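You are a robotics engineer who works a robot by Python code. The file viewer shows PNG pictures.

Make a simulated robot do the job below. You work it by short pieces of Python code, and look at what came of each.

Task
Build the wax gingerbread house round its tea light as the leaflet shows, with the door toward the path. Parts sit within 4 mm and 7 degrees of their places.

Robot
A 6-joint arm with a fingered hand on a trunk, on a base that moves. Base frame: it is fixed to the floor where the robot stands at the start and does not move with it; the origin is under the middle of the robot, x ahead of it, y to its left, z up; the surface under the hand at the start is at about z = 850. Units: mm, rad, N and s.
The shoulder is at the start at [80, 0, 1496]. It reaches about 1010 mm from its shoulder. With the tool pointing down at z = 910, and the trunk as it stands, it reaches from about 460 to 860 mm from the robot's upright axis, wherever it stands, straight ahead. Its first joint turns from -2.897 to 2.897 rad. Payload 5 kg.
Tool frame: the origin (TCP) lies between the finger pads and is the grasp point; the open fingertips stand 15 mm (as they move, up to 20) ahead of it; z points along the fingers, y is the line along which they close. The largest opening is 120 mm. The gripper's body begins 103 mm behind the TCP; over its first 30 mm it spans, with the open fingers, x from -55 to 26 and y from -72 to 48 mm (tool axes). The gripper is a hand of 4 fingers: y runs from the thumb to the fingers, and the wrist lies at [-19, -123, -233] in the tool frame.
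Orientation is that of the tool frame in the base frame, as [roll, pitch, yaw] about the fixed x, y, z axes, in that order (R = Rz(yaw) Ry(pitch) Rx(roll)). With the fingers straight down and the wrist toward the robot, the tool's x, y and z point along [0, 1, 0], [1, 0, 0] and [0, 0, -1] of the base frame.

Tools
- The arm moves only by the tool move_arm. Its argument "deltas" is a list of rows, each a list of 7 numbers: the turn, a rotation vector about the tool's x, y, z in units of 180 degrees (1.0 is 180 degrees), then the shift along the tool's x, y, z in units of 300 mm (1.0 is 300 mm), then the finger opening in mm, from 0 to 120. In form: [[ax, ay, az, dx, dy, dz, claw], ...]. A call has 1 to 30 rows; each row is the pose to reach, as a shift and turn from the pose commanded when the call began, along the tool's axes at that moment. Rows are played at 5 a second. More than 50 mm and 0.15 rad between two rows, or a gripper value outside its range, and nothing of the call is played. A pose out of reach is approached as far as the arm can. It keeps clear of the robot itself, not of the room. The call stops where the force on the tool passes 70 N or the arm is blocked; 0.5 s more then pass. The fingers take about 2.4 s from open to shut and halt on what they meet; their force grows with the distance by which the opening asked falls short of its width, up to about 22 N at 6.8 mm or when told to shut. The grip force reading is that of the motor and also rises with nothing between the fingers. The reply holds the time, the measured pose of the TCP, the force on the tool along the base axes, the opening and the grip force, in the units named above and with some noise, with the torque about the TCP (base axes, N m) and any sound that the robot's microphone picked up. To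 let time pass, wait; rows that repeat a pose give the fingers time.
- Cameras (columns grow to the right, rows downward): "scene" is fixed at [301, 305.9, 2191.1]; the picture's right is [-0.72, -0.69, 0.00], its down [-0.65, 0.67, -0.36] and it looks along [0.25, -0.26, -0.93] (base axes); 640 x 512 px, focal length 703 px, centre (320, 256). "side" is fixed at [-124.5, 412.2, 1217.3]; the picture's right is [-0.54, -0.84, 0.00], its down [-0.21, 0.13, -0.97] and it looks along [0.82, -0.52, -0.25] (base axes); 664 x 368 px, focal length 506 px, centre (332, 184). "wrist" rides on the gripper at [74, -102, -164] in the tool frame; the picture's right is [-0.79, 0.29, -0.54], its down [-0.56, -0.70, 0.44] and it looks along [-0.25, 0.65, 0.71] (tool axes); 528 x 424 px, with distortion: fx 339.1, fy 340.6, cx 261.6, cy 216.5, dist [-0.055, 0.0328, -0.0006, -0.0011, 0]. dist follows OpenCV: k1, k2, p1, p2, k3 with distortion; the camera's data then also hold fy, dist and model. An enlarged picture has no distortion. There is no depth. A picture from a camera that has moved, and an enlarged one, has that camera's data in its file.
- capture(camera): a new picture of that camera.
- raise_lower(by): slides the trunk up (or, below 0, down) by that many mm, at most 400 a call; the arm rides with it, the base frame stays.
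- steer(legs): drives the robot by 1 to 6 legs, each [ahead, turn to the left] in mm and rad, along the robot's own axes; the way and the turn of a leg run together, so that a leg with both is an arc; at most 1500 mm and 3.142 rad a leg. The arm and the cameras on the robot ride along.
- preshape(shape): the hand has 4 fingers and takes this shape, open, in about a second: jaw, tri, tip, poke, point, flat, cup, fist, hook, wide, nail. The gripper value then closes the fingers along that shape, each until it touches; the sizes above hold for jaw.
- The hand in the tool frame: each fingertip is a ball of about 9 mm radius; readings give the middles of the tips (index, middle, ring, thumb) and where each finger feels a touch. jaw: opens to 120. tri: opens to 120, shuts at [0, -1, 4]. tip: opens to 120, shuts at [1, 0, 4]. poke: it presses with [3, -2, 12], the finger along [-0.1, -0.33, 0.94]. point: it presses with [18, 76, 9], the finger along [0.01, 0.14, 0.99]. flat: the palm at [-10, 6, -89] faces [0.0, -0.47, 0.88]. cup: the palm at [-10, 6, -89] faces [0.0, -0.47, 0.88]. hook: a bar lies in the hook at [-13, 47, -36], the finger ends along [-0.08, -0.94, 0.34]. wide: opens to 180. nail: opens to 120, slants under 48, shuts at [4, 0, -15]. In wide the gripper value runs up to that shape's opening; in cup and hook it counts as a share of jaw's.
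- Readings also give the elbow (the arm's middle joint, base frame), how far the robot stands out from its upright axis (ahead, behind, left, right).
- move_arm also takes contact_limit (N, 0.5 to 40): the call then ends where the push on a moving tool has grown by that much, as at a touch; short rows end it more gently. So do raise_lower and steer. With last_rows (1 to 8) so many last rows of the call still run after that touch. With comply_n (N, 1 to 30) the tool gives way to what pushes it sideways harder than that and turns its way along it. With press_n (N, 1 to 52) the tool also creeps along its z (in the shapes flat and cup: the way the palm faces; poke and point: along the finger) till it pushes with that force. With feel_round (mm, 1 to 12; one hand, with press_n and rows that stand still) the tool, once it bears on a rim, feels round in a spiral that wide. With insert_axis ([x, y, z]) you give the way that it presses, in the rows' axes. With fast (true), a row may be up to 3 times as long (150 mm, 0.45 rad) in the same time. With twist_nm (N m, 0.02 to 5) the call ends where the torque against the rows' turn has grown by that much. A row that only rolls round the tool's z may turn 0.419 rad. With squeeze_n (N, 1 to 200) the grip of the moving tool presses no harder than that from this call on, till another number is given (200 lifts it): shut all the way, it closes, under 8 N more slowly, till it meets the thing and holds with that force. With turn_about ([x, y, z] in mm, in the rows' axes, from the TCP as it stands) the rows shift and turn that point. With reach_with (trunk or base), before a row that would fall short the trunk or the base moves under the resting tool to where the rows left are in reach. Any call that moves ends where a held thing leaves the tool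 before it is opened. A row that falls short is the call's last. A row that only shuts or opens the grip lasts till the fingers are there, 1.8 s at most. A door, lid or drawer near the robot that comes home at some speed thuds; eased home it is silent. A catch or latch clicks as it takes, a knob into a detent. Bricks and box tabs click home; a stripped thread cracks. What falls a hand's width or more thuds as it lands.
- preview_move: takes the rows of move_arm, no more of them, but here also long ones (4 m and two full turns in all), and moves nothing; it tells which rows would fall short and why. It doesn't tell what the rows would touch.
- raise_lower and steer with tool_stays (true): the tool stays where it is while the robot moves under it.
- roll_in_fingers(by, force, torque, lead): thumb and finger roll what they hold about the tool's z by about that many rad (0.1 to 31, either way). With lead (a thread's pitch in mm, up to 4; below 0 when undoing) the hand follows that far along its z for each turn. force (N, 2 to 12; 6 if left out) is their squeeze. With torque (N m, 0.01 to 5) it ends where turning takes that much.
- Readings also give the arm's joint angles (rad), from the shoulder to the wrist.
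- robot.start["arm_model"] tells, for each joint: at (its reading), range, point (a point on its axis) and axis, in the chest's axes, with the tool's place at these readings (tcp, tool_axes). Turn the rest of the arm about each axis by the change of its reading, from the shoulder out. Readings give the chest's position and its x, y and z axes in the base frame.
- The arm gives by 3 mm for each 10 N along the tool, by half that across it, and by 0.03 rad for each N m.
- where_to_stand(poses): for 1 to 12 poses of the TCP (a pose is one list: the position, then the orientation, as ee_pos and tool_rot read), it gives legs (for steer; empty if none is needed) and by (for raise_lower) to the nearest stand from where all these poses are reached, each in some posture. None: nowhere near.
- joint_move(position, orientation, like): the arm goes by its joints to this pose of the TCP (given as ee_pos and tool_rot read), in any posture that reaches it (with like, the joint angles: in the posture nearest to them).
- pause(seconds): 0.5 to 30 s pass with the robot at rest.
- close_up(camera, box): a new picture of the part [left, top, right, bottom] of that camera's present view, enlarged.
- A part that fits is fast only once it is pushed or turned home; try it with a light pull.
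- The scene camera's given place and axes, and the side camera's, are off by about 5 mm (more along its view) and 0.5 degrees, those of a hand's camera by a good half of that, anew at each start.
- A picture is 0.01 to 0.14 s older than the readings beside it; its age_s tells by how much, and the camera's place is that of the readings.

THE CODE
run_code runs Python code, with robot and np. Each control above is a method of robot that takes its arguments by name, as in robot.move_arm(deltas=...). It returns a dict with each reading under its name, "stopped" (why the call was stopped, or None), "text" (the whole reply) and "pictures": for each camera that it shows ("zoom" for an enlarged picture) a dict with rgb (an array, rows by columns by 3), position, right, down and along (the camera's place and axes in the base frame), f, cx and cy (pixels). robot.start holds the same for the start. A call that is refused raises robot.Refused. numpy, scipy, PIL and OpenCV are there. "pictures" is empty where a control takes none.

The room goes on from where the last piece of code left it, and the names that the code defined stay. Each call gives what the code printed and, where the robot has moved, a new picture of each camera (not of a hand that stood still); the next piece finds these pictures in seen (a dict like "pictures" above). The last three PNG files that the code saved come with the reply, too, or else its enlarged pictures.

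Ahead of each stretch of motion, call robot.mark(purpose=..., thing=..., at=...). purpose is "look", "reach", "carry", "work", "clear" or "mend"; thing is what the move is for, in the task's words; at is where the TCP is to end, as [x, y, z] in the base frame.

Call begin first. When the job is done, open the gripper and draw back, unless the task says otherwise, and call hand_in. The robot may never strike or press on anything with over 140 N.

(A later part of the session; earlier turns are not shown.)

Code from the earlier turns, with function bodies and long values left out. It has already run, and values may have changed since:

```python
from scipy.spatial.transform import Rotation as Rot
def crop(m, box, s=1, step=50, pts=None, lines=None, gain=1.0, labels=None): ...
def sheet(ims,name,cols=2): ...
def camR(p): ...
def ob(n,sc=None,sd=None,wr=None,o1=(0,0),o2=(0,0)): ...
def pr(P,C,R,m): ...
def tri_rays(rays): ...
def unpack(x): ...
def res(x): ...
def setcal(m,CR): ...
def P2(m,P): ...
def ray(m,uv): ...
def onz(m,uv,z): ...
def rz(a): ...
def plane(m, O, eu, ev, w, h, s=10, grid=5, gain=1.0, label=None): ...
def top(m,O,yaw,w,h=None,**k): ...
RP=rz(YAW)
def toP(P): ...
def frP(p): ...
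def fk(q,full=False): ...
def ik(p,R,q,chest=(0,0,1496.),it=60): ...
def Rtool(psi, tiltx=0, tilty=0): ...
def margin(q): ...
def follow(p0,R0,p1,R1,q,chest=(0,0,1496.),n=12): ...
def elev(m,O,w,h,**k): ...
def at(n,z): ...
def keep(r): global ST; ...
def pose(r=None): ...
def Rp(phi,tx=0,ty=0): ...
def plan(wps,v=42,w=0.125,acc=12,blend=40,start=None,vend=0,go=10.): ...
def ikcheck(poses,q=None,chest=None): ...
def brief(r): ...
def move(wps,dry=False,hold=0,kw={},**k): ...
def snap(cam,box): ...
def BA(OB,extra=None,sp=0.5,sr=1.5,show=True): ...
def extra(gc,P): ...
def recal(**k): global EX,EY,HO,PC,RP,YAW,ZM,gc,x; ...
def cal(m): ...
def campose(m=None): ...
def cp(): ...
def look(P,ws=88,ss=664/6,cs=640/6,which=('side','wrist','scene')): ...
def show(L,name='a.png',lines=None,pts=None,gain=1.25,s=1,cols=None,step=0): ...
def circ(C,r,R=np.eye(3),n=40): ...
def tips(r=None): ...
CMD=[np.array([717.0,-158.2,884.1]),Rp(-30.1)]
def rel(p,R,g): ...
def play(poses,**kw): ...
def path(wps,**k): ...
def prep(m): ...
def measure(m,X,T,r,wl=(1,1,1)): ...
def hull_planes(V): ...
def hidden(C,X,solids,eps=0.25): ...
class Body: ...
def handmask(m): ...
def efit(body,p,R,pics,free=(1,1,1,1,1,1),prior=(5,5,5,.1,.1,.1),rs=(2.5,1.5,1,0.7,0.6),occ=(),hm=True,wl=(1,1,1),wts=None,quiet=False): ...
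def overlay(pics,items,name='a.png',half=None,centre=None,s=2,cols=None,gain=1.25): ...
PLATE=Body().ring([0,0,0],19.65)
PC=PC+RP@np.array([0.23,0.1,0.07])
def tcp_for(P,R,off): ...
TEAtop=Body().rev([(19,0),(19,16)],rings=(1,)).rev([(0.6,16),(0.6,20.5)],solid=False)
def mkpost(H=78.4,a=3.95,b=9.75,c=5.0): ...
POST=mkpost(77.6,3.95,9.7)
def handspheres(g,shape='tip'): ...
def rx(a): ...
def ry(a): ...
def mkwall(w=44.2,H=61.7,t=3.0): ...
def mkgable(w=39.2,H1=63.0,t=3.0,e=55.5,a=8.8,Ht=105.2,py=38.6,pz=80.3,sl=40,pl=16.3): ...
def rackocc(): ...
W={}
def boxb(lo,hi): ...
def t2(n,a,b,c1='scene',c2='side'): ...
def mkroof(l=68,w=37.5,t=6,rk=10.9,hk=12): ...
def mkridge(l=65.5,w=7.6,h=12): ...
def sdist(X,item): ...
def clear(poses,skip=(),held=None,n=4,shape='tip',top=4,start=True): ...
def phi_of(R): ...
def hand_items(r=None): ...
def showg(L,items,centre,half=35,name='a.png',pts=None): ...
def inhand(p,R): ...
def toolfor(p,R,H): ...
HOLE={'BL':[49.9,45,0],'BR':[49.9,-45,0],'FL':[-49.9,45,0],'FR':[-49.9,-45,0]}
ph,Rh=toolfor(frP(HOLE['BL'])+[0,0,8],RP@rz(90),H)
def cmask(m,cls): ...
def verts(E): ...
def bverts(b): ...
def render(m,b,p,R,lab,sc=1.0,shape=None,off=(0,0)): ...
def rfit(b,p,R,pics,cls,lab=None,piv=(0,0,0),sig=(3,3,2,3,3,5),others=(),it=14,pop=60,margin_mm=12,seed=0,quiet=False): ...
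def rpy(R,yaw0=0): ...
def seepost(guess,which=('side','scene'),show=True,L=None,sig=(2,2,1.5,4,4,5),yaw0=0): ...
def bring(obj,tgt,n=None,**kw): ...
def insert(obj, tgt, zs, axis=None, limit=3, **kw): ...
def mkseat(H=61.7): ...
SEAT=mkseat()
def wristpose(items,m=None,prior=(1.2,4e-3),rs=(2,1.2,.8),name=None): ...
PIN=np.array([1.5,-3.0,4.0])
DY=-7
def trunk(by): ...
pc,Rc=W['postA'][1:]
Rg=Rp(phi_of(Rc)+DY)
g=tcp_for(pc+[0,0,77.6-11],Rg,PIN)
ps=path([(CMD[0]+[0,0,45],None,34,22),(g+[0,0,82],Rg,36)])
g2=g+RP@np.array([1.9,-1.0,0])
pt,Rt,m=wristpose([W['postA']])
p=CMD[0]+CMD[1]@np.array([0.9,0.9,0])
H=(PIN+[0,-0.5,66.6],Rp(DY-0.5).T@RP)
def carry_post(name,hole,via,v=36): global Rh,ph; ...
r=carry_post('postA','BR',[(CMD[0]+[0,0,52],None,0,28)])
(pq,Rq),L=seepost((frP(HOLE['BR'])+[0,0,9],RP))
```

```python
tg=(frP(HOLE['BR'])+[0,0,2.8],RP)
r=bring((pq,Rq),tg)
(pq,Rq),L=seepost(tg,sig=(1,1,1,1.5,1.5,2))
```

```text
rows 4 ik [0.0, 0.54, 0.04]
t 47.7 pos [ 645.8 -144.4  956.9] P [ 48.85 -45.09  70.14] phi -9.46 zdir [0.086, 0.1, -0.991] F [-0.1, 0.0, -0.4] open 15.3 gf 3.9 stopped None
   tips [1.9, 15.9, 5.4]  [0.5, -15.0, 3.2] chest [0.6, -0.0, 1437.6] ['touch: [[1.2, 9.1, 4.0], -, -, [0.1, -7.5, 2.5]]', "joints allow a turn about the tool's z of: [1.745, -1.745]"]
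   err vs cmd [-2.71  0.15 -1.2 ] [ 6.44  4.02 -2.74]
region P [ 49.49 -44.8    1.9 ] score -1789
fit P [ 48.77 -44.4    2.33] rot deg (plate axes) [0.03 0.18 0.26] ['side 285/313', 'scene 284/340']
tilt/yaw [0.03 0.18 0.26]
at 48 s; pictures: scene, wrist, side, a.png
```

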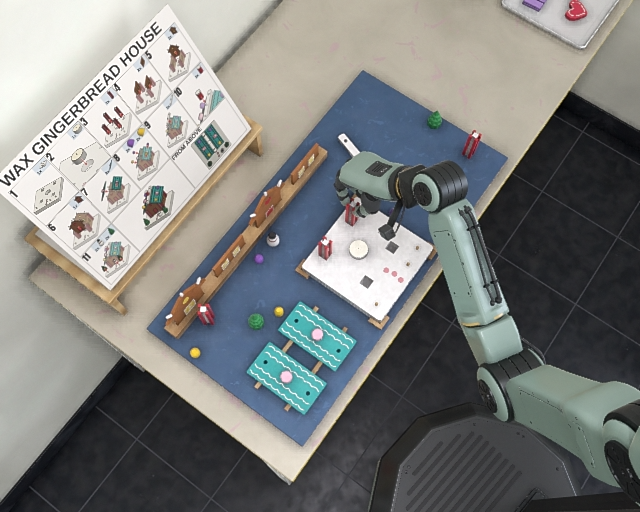

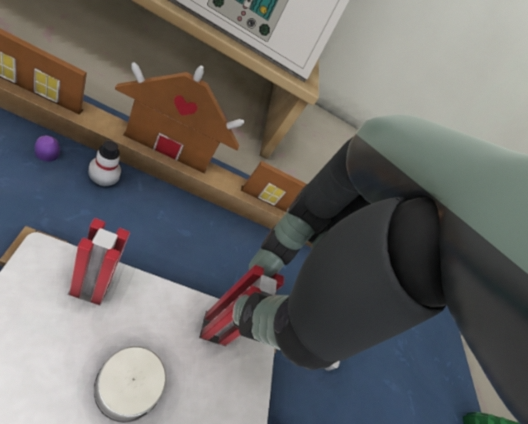

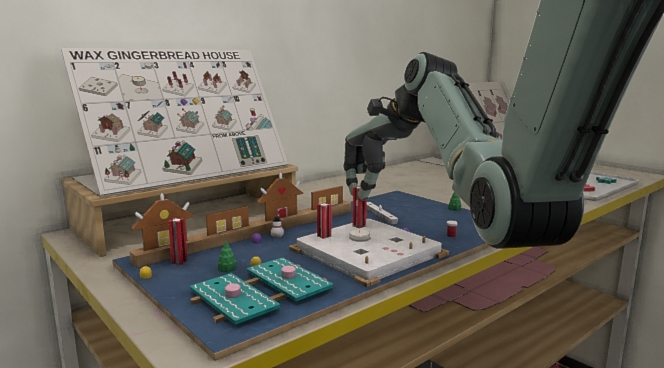

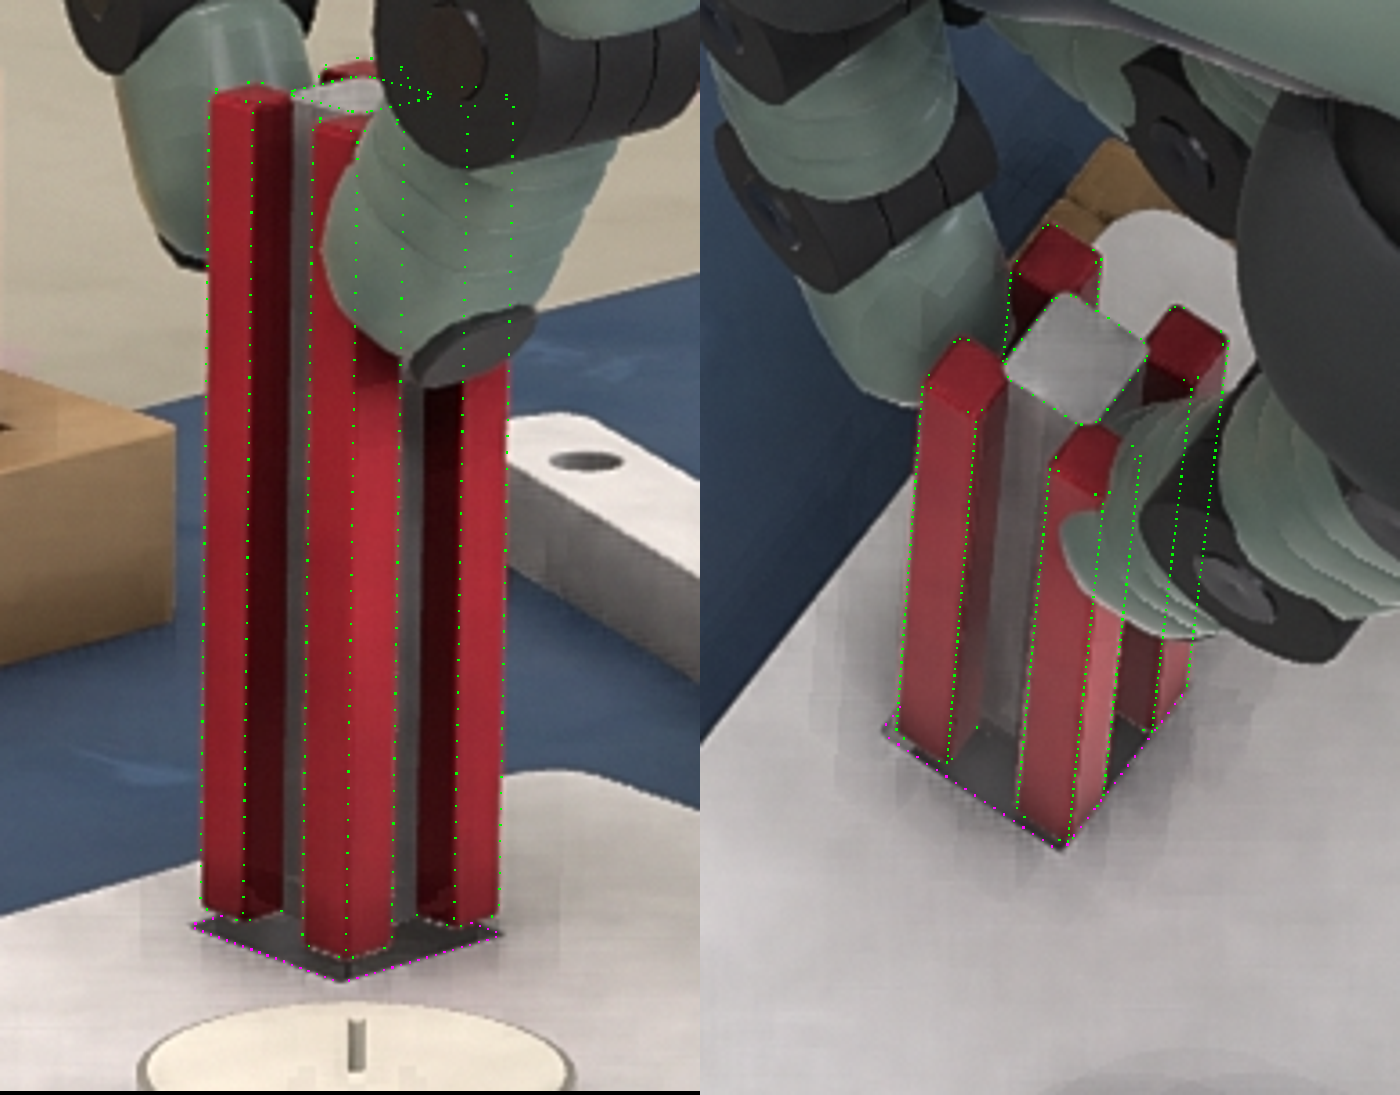

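```python
def seeseat(hole,L=None):
    L=L or look(frP(HOLE[hole])+[0,0,32],which=('side','scene')); pics=list(L.values())
    oth=[W[k] for k in W if k.startswith('post') and k!='post'+hole]
    q=rfit(SEAT,frP(HOLE[hole]),RP,pics,'red',lab=[1,1,1,1,0],sig=(.5,.5,2,1,1,1),others=oth,it=12)
    q=efit(SEAT,*q,pics,wl=(0.5,1.5,1),rs=(1.5,1,.6))
    overlay(pics,[(SEAT,*q),(PLATE,PC,RP)],half=(36,50),centre=frP(HOLE[hole])+[0,0,32]); return q
ZS=[2.0,1.2,0.2,-1,-2.5,-4.5,-7.5,-10.5,-13,-14.7,-16,-17]
r=insert((pq,Rq),(frP(HOLE['BR']),RP),ZS,limit=2.5)
q=seeseat('BR')
```

```text
rows 12 ik [0.0, 0.61, 0.01]
t 50.5 pos [ 648.9 -144.4  938.6] P [ 51.92 -45.51  51.84] phi -9.37 zdir [0.094, 0.09, -0.992] F [-0.7, -0.2, 1.3] open 15.4 gf 4.0 stopped None
   tips [1.9, 15.9, 5.4]  [-0.1, -14.4, 3.2] chest [0.4, -0.0, 1437.6] ['touch: [[1.3, 8.9, 4.2], -, -, [0.0, -7.3, 2.6]]', "joints allow a turn about the tool's z of: [1.92, -2.618]"]
   err vs cmd [-0.58  0.6  -0.18] [-2.64 -1.53  2.83]
region P [ 50.63 -45.01  -0.07] score -1312
fit P [ 49.66 -44.34   0.32] rot deg (plate axes) [0.01 0.64 0.26] ['side 216/233', 'scene 206/246']
at 51 s; pictures: scene, wrist, side, a.png
```

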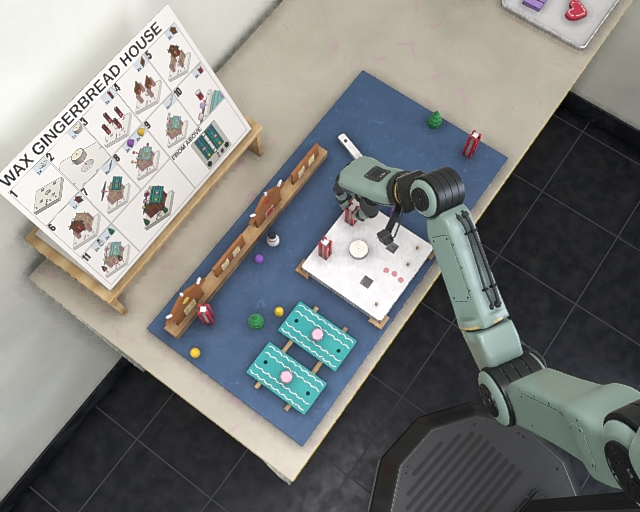

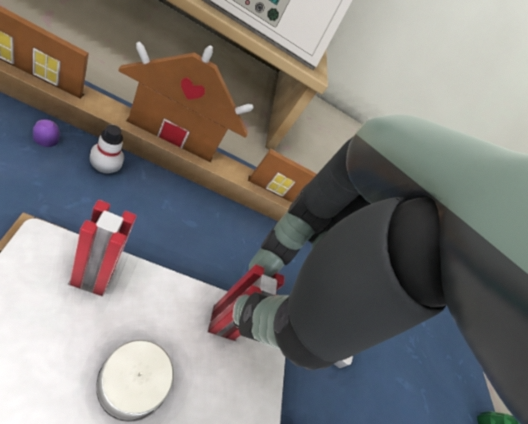

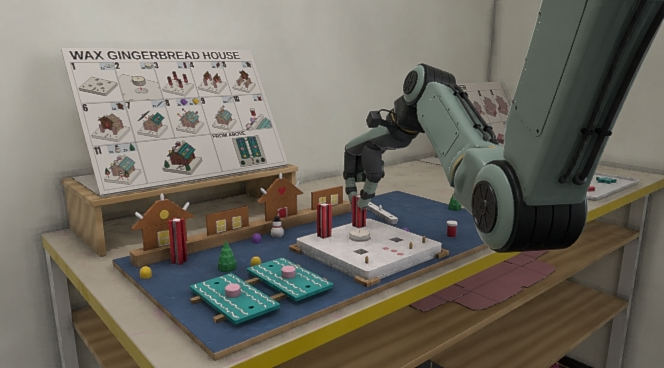

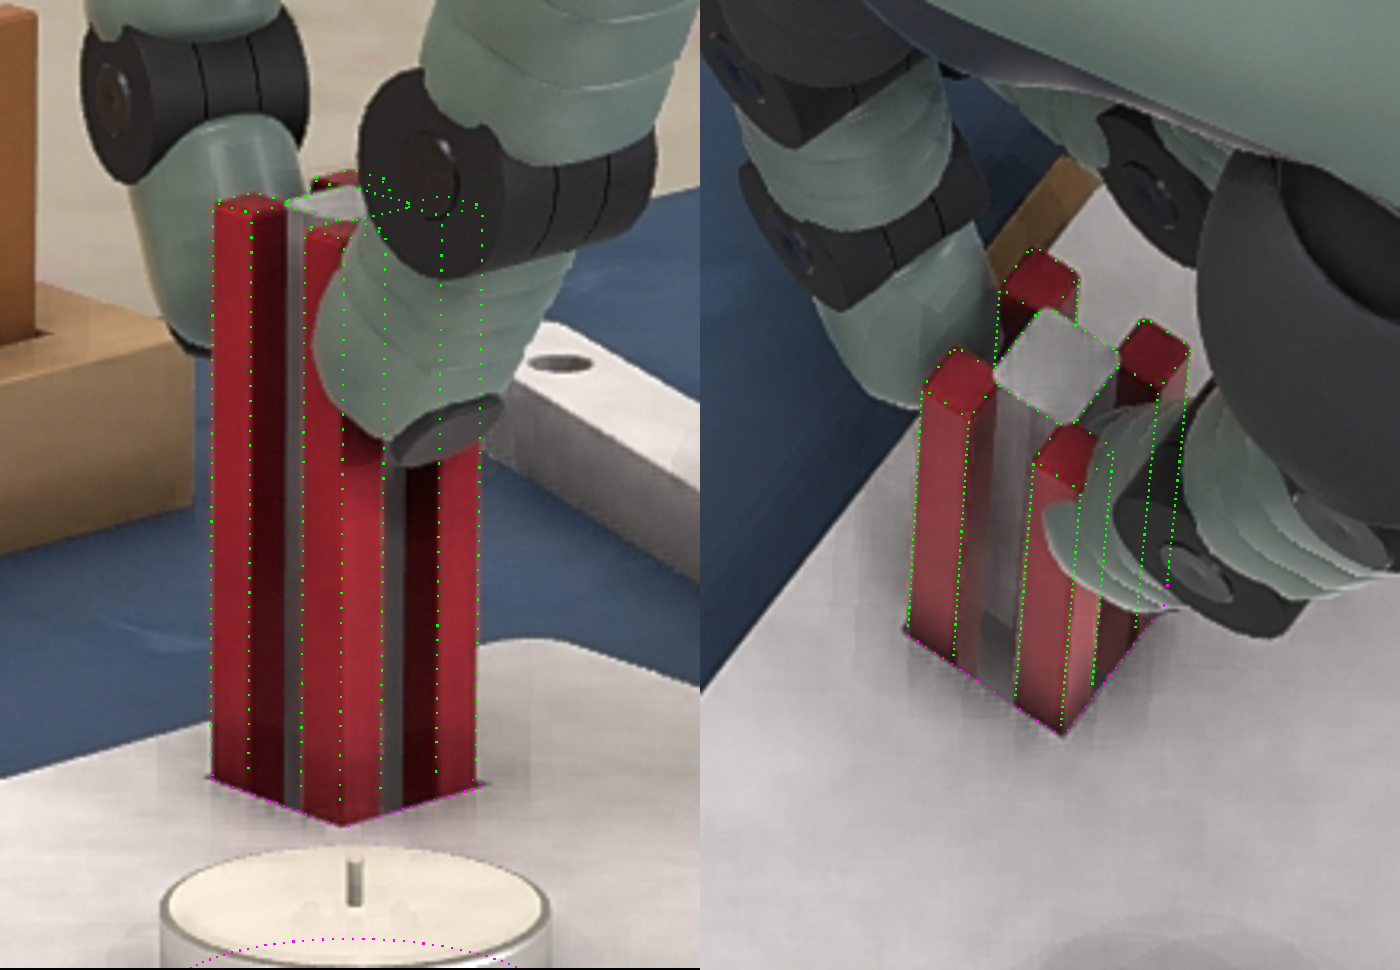

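```python
W['postBR']=[SEAT,*q]
def release(thing,g1=22,g2=32,up=1):
    robot.mark(purpose='clear',thing=thing,at=[float(a) for a in CMD[0]+[0,0,40]])
    return play([(CMD[0],CMD[1],g1),(CMD[0]+[0,0,up],CMD[1],g2)])
def mark(purpose,thing,at): robot.mark(purpose=purpose,thing=thing,at=[float(a) for a in at])
release('corner post')
pc,Rc=W['postB'][1:]; Rg=Rp(phi_of(Rc)+DY); g=tcp_for(pc+[0,0,66.6],Rg,PIN)
ps=path([(CMD[0]+[0,0,42],None,34,20),(g+[0,0,46],Rg,36,22),(g+[0,0,22],Rg,35)])
clear(ps); mark('reach','corner post',g)
r=play(ps)
pt,Rt,m=wristpose([W['postB'],W['ridge'],W['treeR'],W['chim']],name='a.png')
L=look(frP(HOLE['BR'])+[0,0,32],which=('side','scene'))
W['postBR']=[SEAT,*efit(SEAT,*q,[L['side'],L['scene']],wl=(0.5,1.5,1),rs=(1.5,1,.6))]
```

```text
rows 2 ik [0.0, 0.66, 0.0]
t 52.2 pos [ 648.8 -144.4  938.6] P [ 51.82 -45.5   51.84] phi -9.35 zdir [0.091, 0.091, -0.992] F [0.5, -0.1, 0.6] open 29.4 gf 0.1 stopped None
   tips [1.1, 24.7, 5.2]  [0.4, -25.8, 4.0] chest [0.7, -0.0, 1437.6] ["joints allow a turn about the tool's z of: [1.92, -2.094]"]
   err vs cmd [-0.68  0.6  -1.18] [-2.58  1.45  3.14]
clear [('postBR', 4.8), ('postB', 6.3), ('tea', 28.3), ('plate', 39.3)]
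rows 13 ik [0.0, 0.48, 0.07]
t 55.2 pos [ 580.4 -438.2  955. ] P [ -55.93 -327.26   68.24] phi -9.24 zdir [0.001, 0.007, -1.0] F [-0.4, 0.5, 0.7] open 34.4 gf 0.2 stopped None
   tips [0.9, 27.3, 4.3]  [0.3, -27.2, 4.7] chest [0.6, -0.0, 1437.6] ["joints allow a turn about the tool's z of: [2.618, -0.873]"]
   err vs cmd [-0.35  0.4  -2.4 ] [ 7.01  0.42 -0.17]
wrist fit 705 / 916 tool P [ -56.89 -326.49   68.78] vs CMD [-1.26  1.22 -1.86] rot [ 3.91 -3.98  0.77] vs read [-0.96  0.77  0.54] vs given [ 0.29  1.16 -0.92]
fit P [ 49.58 -44.53   0.2 ] rot deg (plate axes) [0.44 0.41 0.18] ['side 304/344', 'scene 320/358']
at 55 s; pictures: scene, wrist, side, a.png
```

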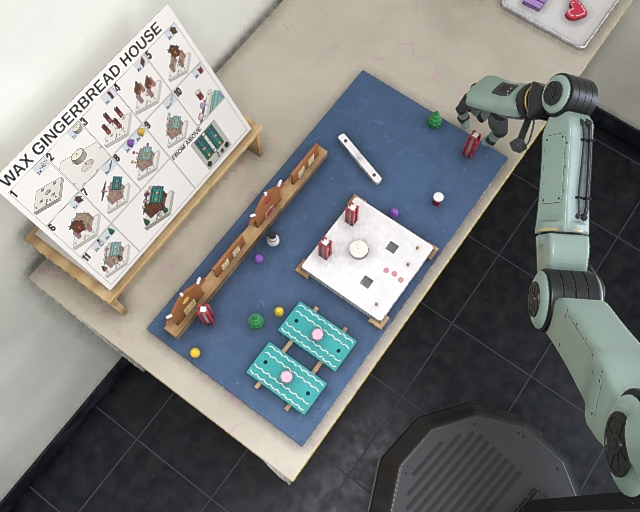

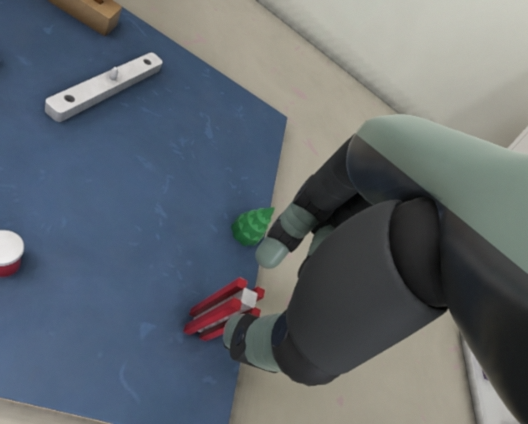

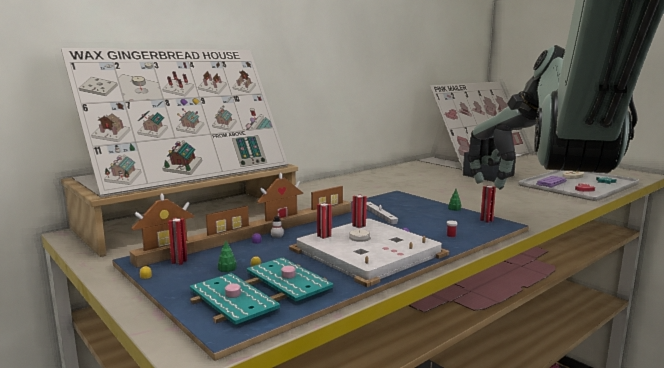

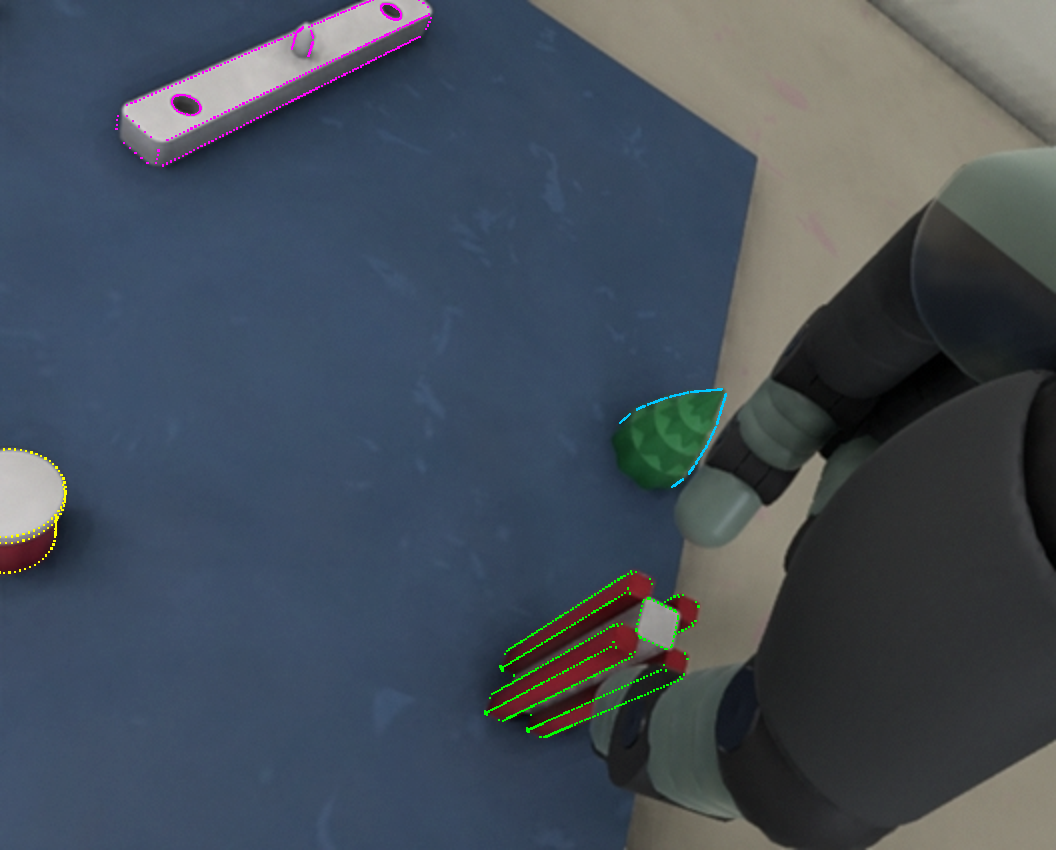

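```python
g2=g+RP@np.array([0.6,-1.1,1.0])
ps=path([(g2+[0,0,11],Rg,32),(g2,Rg,28)],v=14,acc=6)
r=play(ps+[(g2,Rg,0),(g2,Rg,0)],squeeze_n=8)
assert 10<r['opening']<22 and r['grasp_force']>2.5
Rin=RP@Rot.from_rotvec(np.radians([-4.8,3,0.5])).as_matrix()
Rt0=Rp(DY); Hr=Rt0.T@Rin; H=(np.array([1.5,-2.5,3.5])-Hr@[0,0,66.6],Hr)
r=carry_post('postB','FR',[(CMD[0]+[0,0,52],None,0,28)])
(pq,Rq),L=seepost((frP(HOLE['FR'])+[0,0,9],RP))
```

```text
rows 7 ik [0.0, 0.56, 0.02]
t 57.9 pos [ 580.2 -441.3  934. ] P [ -56.55 -330.3    47.24] phi -9.36 zdir [0.002, 0.005, -1.0] F [0.2, 0.0, -0.3] open 13.6 gf 3.4 stopped None
   tips [1.9, 15.4, 5.5]  [-0.1, -15.3, 3.3] chest [0.7, -0.2, 1437.6] ['mean force: [-0.37, -0.04, 0.04]', 'touch: [[0.7, 8.9, 3.5], -, -, [-0.1, -8.8, -0.4]]', "joints allow a turn about the tool's z of: [2.618, -0.873]"]
   err vs cmd [-1.3  -1.69 -2.4 ] [ 4.96 -1.72 -2.17]
clear [('held-mat', 1.8), ('held-plate', 9.0), ('held-chim', 21.4), ('held-tea', 34.9), ('postBR', 40.0)]
rows 14 ik [0.0, 0.38, 0.11]
t 61.0 pos [ 549.1 -159.   964.7] P [-48.94 -46.39  77.94] phi -7.78 zdir [0.05, 0.088, -0.995] F [-0.1, -0.3, 0.1] open 10.1 gf 8.5 stopped None
   tips [3.3, 12.1, 3.8]  [0.3, -13.8, 3.4] chest [0.8, -0.1, 1437.6] ['touch: [[3.4, 9.1, 2.0], -, -, [1.5, -9.8, 3.6]]', "joints allow a turn about the tool's z of: [1.571, -1.047]"]
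   err vs cmd [-1.22  0.55 -1.11] [ 4.29  3.9  -2.92]
region P [-47.54 -36.94  10.26] score -2026
fit P [-48.4  -36.25  10.62] rot deg (plate axes) [ 5.89 -0.61  2.97] ['side 285/331', 'scene 329/353']
tilt/yaw [ 5.89 -0.61  2.97]
at 61 s; pictures: scene, wrist, side, a.png
```

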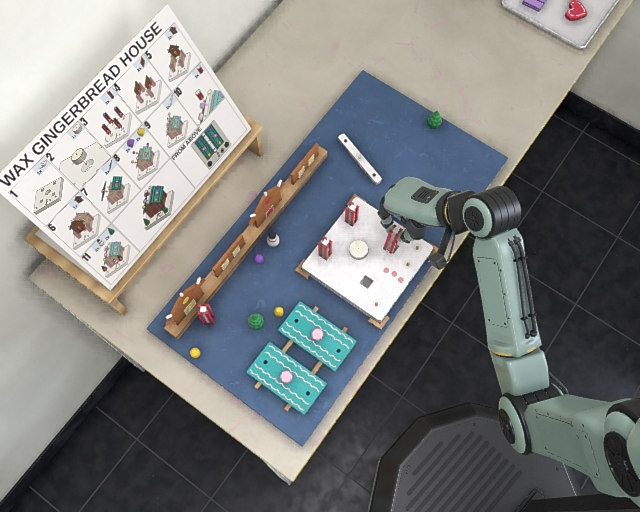

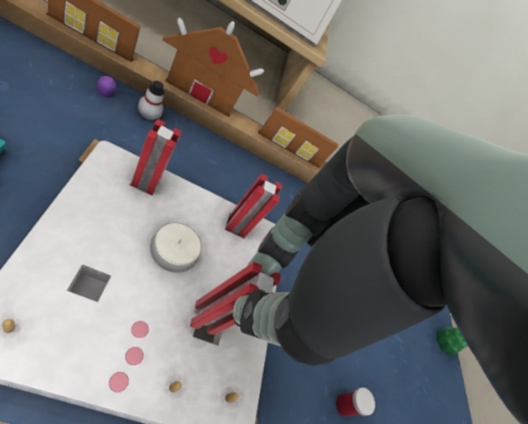

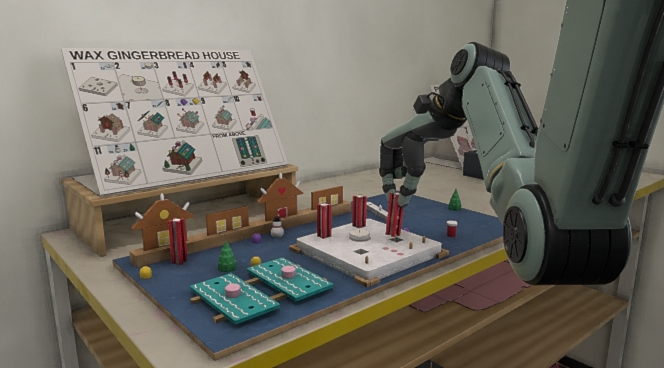

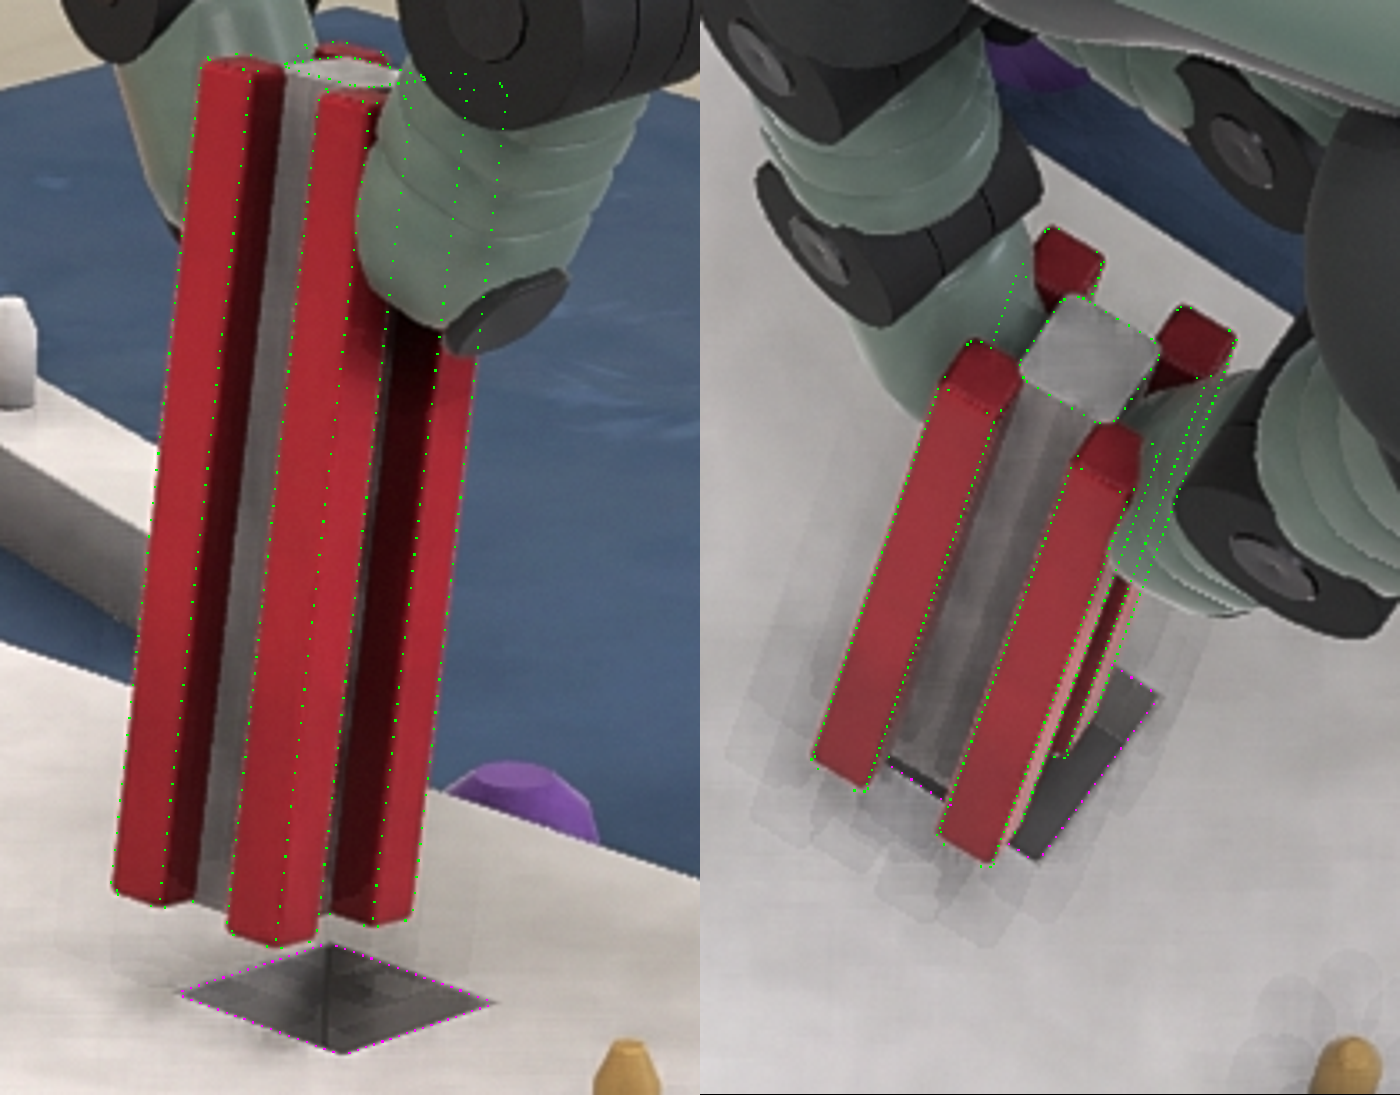

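```python
tg=(frP(HOLE['FR'])+[0,0,2.8],RP)
r=bring((pq,Rq),tg)
(pq,Rq),L=seepost(tg,sig=(1,1,1,1.5,1.5,2))
```

```text
rows 3 ik [0.0, 0.46, 0.07]
t 62.1 pos [ 547.5 -161.8  957.5] P [-50.9  -48.95  70.74] phi -10.19 zdir [0.044, -0.018, -0.999] F [0.5, 0.7, 0.2] open 11.8 gf 7.6 stopped None
   tips [3.4, 13.3, 4.4]  [0.1, -13.1, 2.2] chest [0.5, -0.0, 1437.6] ['touch: [[2.6, 8.9, 2.0], -, -, [0.7, -9.2, 3.6]]', "joints allow a turn about the tool's z of: [1.571, -1.222]"]
   err vs cmd [-1.92 -0.41 -1.23] [3.57 0.11 2.44]
region P [-48.84 -46.07   3.33] score -1851
fit P [-49.56 -45.57   3.58] rot deg (plate axes) [-0.09 -0.13 -0.53] ['side 288/317', 'scene 301/336']
tilt/yaw [-0.09 -0.13 -0.53]
at 62 s; pictures: scene, wrist, side, a.png
```

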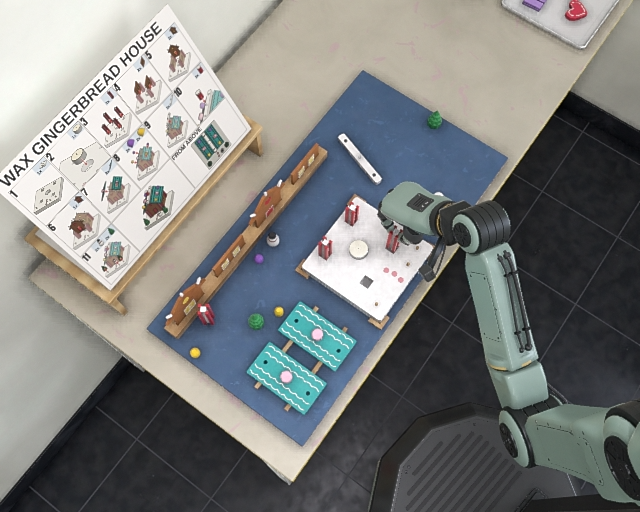

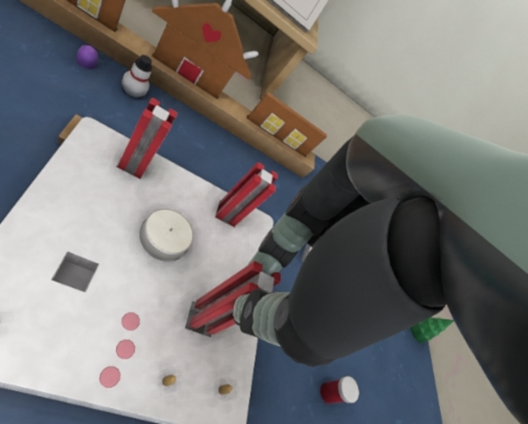

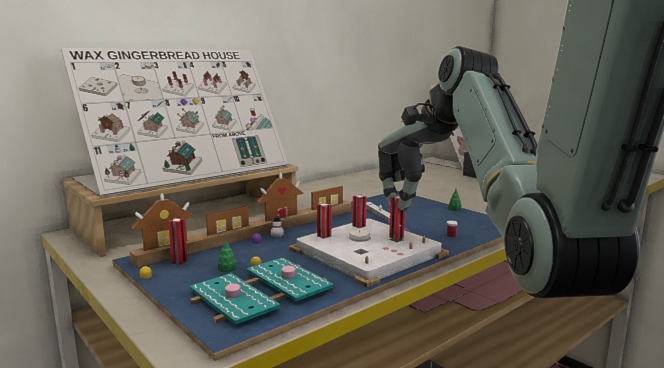

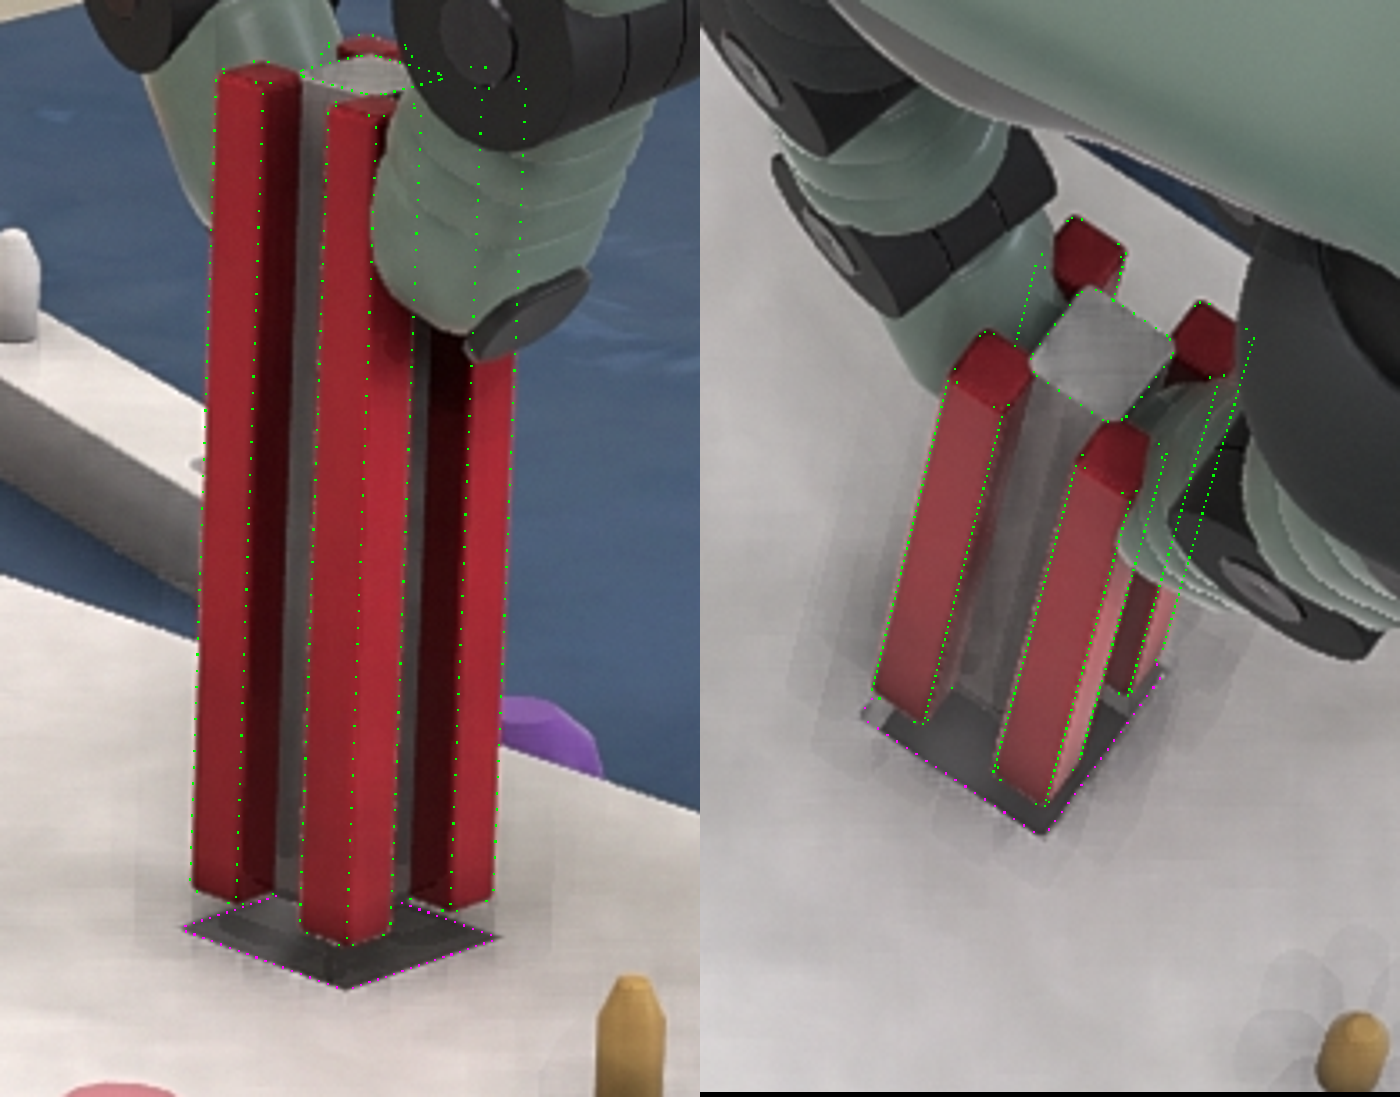

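```python
r=insert((pq,Rq),(frP(np.add(HOLE['FR'],[0,-0.25,0])),RP),[2.6]+ZS[1:],limit=2.5)
q=seeseat('FR')
```

```text
rows 12 ik [0.0, 0.5, 0.01]
t 65.3 pos [ 547.6 -161.1  940.8] P [-50.71 -48.27  54.04] phi -9.67 zdir [0.044, -0.021, -0.999] F [-0.6, 0.2, 1.3] open 9.9 gf 7.7 stopped stopped in row 12: the force on the tool changed by as much as was asked; the commanded pose now lies on the row's line, as far along as the tool got
   tips [2.1, 13.6, 4.4]  [0.1, -13.1, 2.2] chest [0.4, 0.1, 1437.5] ['touch: [[1.7, 9.0, 1.1], -, -, [1.1, -8.4, 2.7]]', "joints allow a turn about the tool's z of: [1.745, -1.222]", "stopped in row 12: the force on the tool changed by as much as was asked; the commanded pose now lies on the row's line, as far along as the tool got"]
   err vs cmd [0. 0. 0.] [0. 0. 0.]
   stopped 2.7 short of the last row
region P [-49.81 -44.59   0.33] score -1420
fit P [-50.23 -44.46   0.4 ] rot deg (plate axes) [ 0.68  0.81 -1.22] ['side 216/250', 'scene 224/257']
at 65 s; pictures: scene, wrist, side, a.png
```

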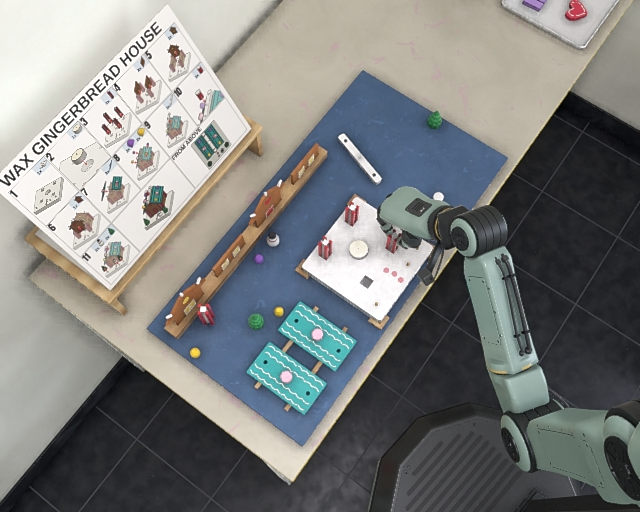

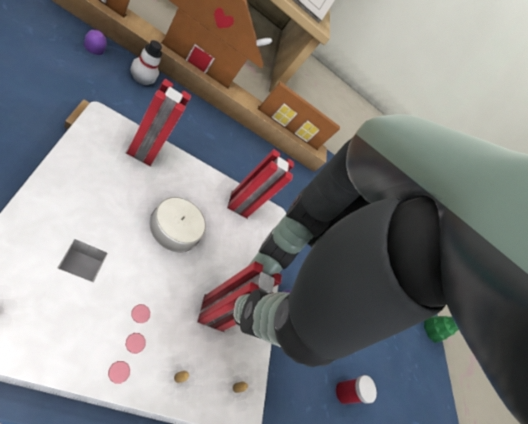

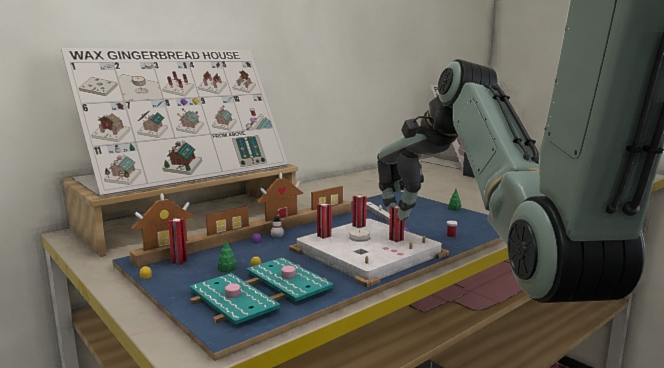

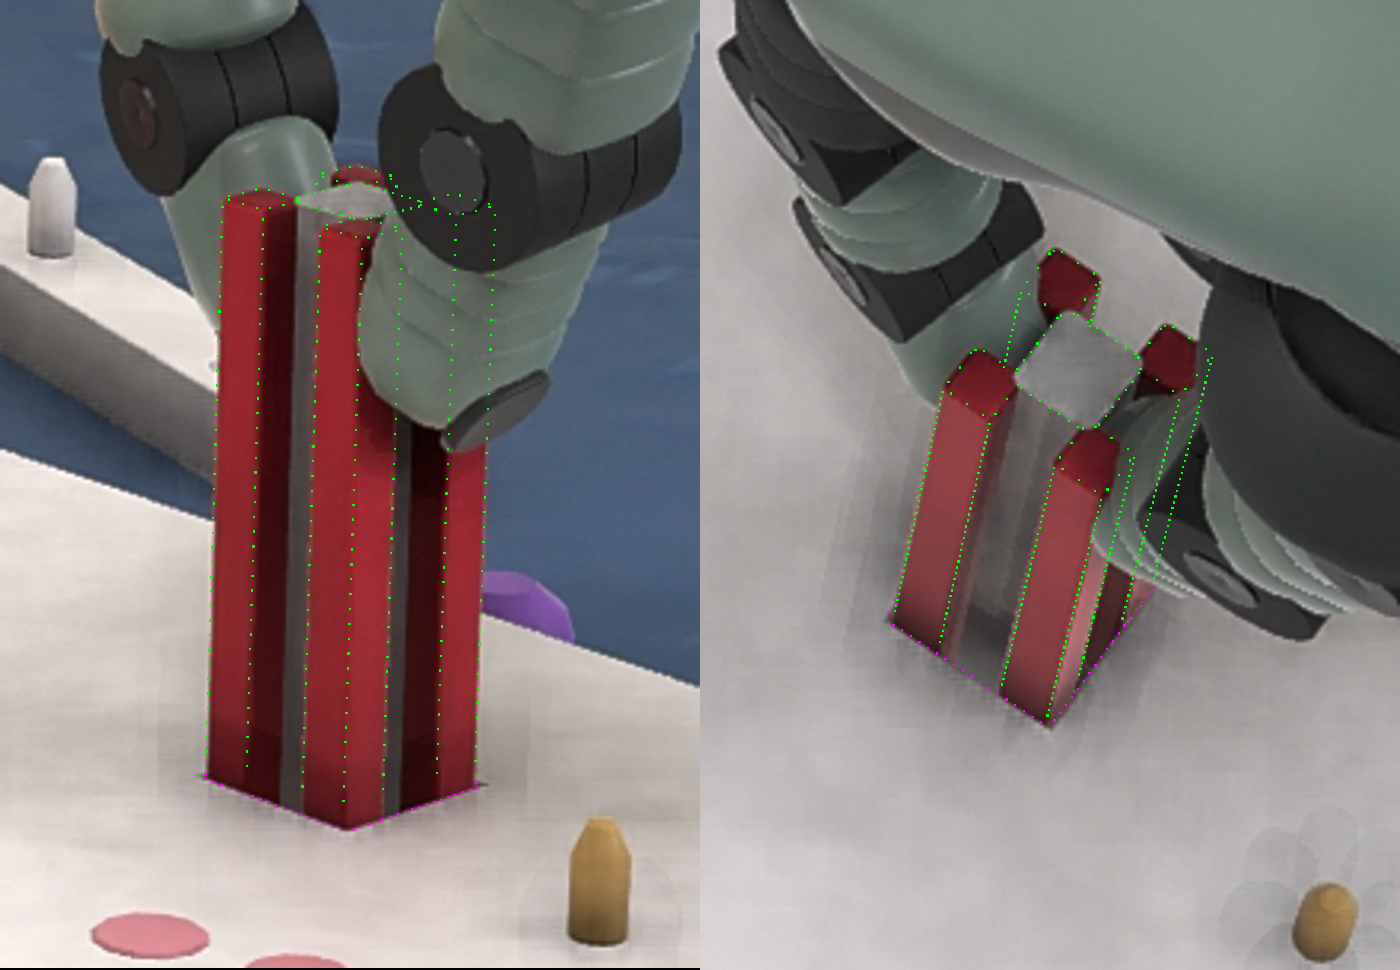

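```python
W['postFR']=[SEAT,*q]
CMD[0]=(CMD[0]+pose()[0]+[1.2,0.3,0.8])/2
release('corner post')
pc,Rc=W['postD'][1:]; Rg=Rp(phi_of(Rc)-90+DY); g=tcp_for(pc+[0,0,66.6],Rg,PIN)
ps=path([(CMD[0]+[0,0,50],None,34,22),(g+RP@[-25,-10,52],Rg,35,25),(g+[0,0,22],Rg,34)])
clear(ps,top=6); clear(ps[-1:]+[(g,Rg,30)],start=False); print(ikcheck(ps)[:3])
```

```text
rows 2 ik [0.0, 0.53, 0.01]
t 67.0 pos [ 549.4 -160.5  940.1] P [-48.84 -47.92  53.34] phi -9.56 zdir [0.041, -0.018, -0.999] F [0.1, 0.5, 0.1] open 35.3 gf 0.1 stopped None
   tips [0.2, 31.0, 5.5]  [-0.8, -25.4, 4.2] chest [1.0, -0.0, 1437.6] ["joints allow a turn about the tool's z of: [1.745, -1.222]"]
   err vs cmd [ 0.38  0.5  -2.1 ] [1.37 0.72 4.19]
clear [('postD', 5.8), ('postFR', 6.5), ('gB', 6.6), ('postBL', 28.7), ('postBR', 30.1), ('wL', 31.7)]
clear [('gB', 1.3), ('postD', 3.8), ('wL', 26.3), ('rack', 35.2)]
(np.float64(0.0), np.float64(0.22), np.float64(0.19))
at 67 s; pictures: scene, wrist, side
```

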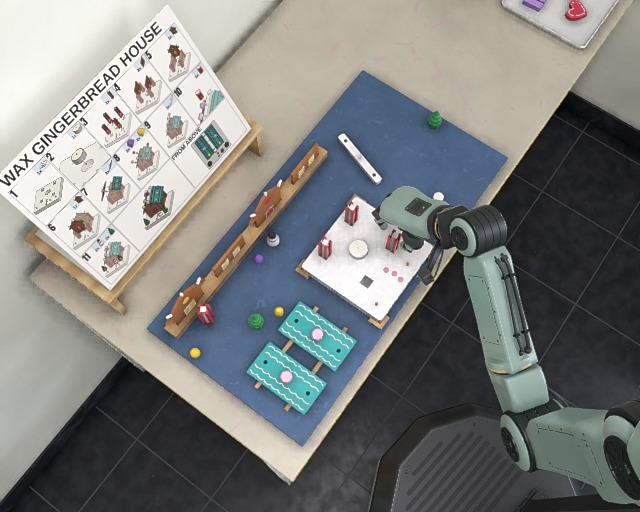

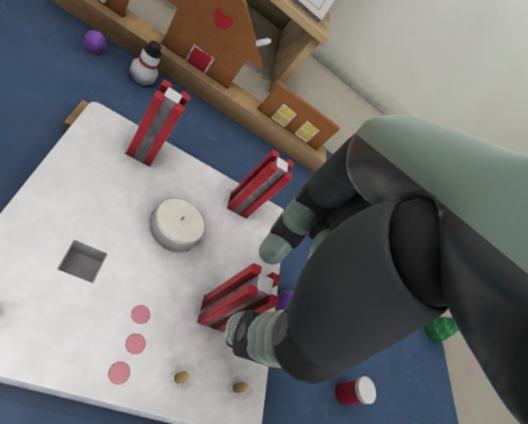

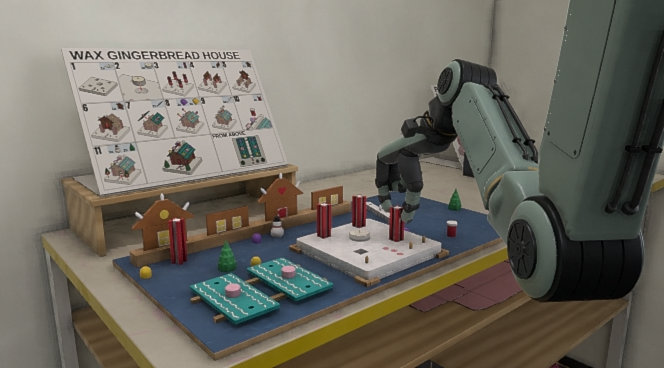

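```python
phi=phi_of(Rc)-90
for ty in (-18,-12,12):
    Rg=Rp(phi,0,ty)@rz(-DY); g=tcp_for(pc+[0,0,66.6],Rg,PIN)
    ps=path([(CMD[0]+[0,0,50],None,34,22),(g+RP@[-25,-10,52],Rg,35,25),(g+[0,0,22],Rg,34)])
    print(ty,RP.T@Rg[:,2],phi_of(Rg@rz(90))); clear(ps,top=4); clear(ps[-1:]+[(g,Rg,30)],start=False); print(ikcheck(ps)[:3])
```

```text
-18 [-0.25 -0.18 -0.95] -60.60361117980814
clear [('gB', 5.0), ('postD', 5.8), ('postFR', 6.5), ('postBL', 28.4)]
clear [('gB', -4.4), ('postD', 3.8), ('wL', 31.5), ('rack', 34.8)]
(np.float64(0.0), np.float64(0.12), np.float64(0.21))
-12 [-0.17 -0.12 -0.98] -60.791561308616586
clear [('gB', 5.6), ('postD', 5.8), ('postFR', 6.5), ('postBL', 28.5)]
clear [('gB', -2.9), ('postD', 3.8), ('wL', 30.4), ('rack', 35.0)]
(np.float64(0.0), np.float64(0.15), np.float64(0.18))
12 [ 0.17  0.12 -0.98] -60.791561308616586
clear [('postD', 5.8), ('postFR', 6.5), ('gB', 7.8), ('postBL', 28.8)]
clear [('postD', 3.8), ('gB', 5.4), ('wL', 25.0), ('rack', 34.6)]
(np.float64(0.0), np.float64(0.32), np.float64(0.2))
at 67 s; pictures: none, as the robot has not moved
```

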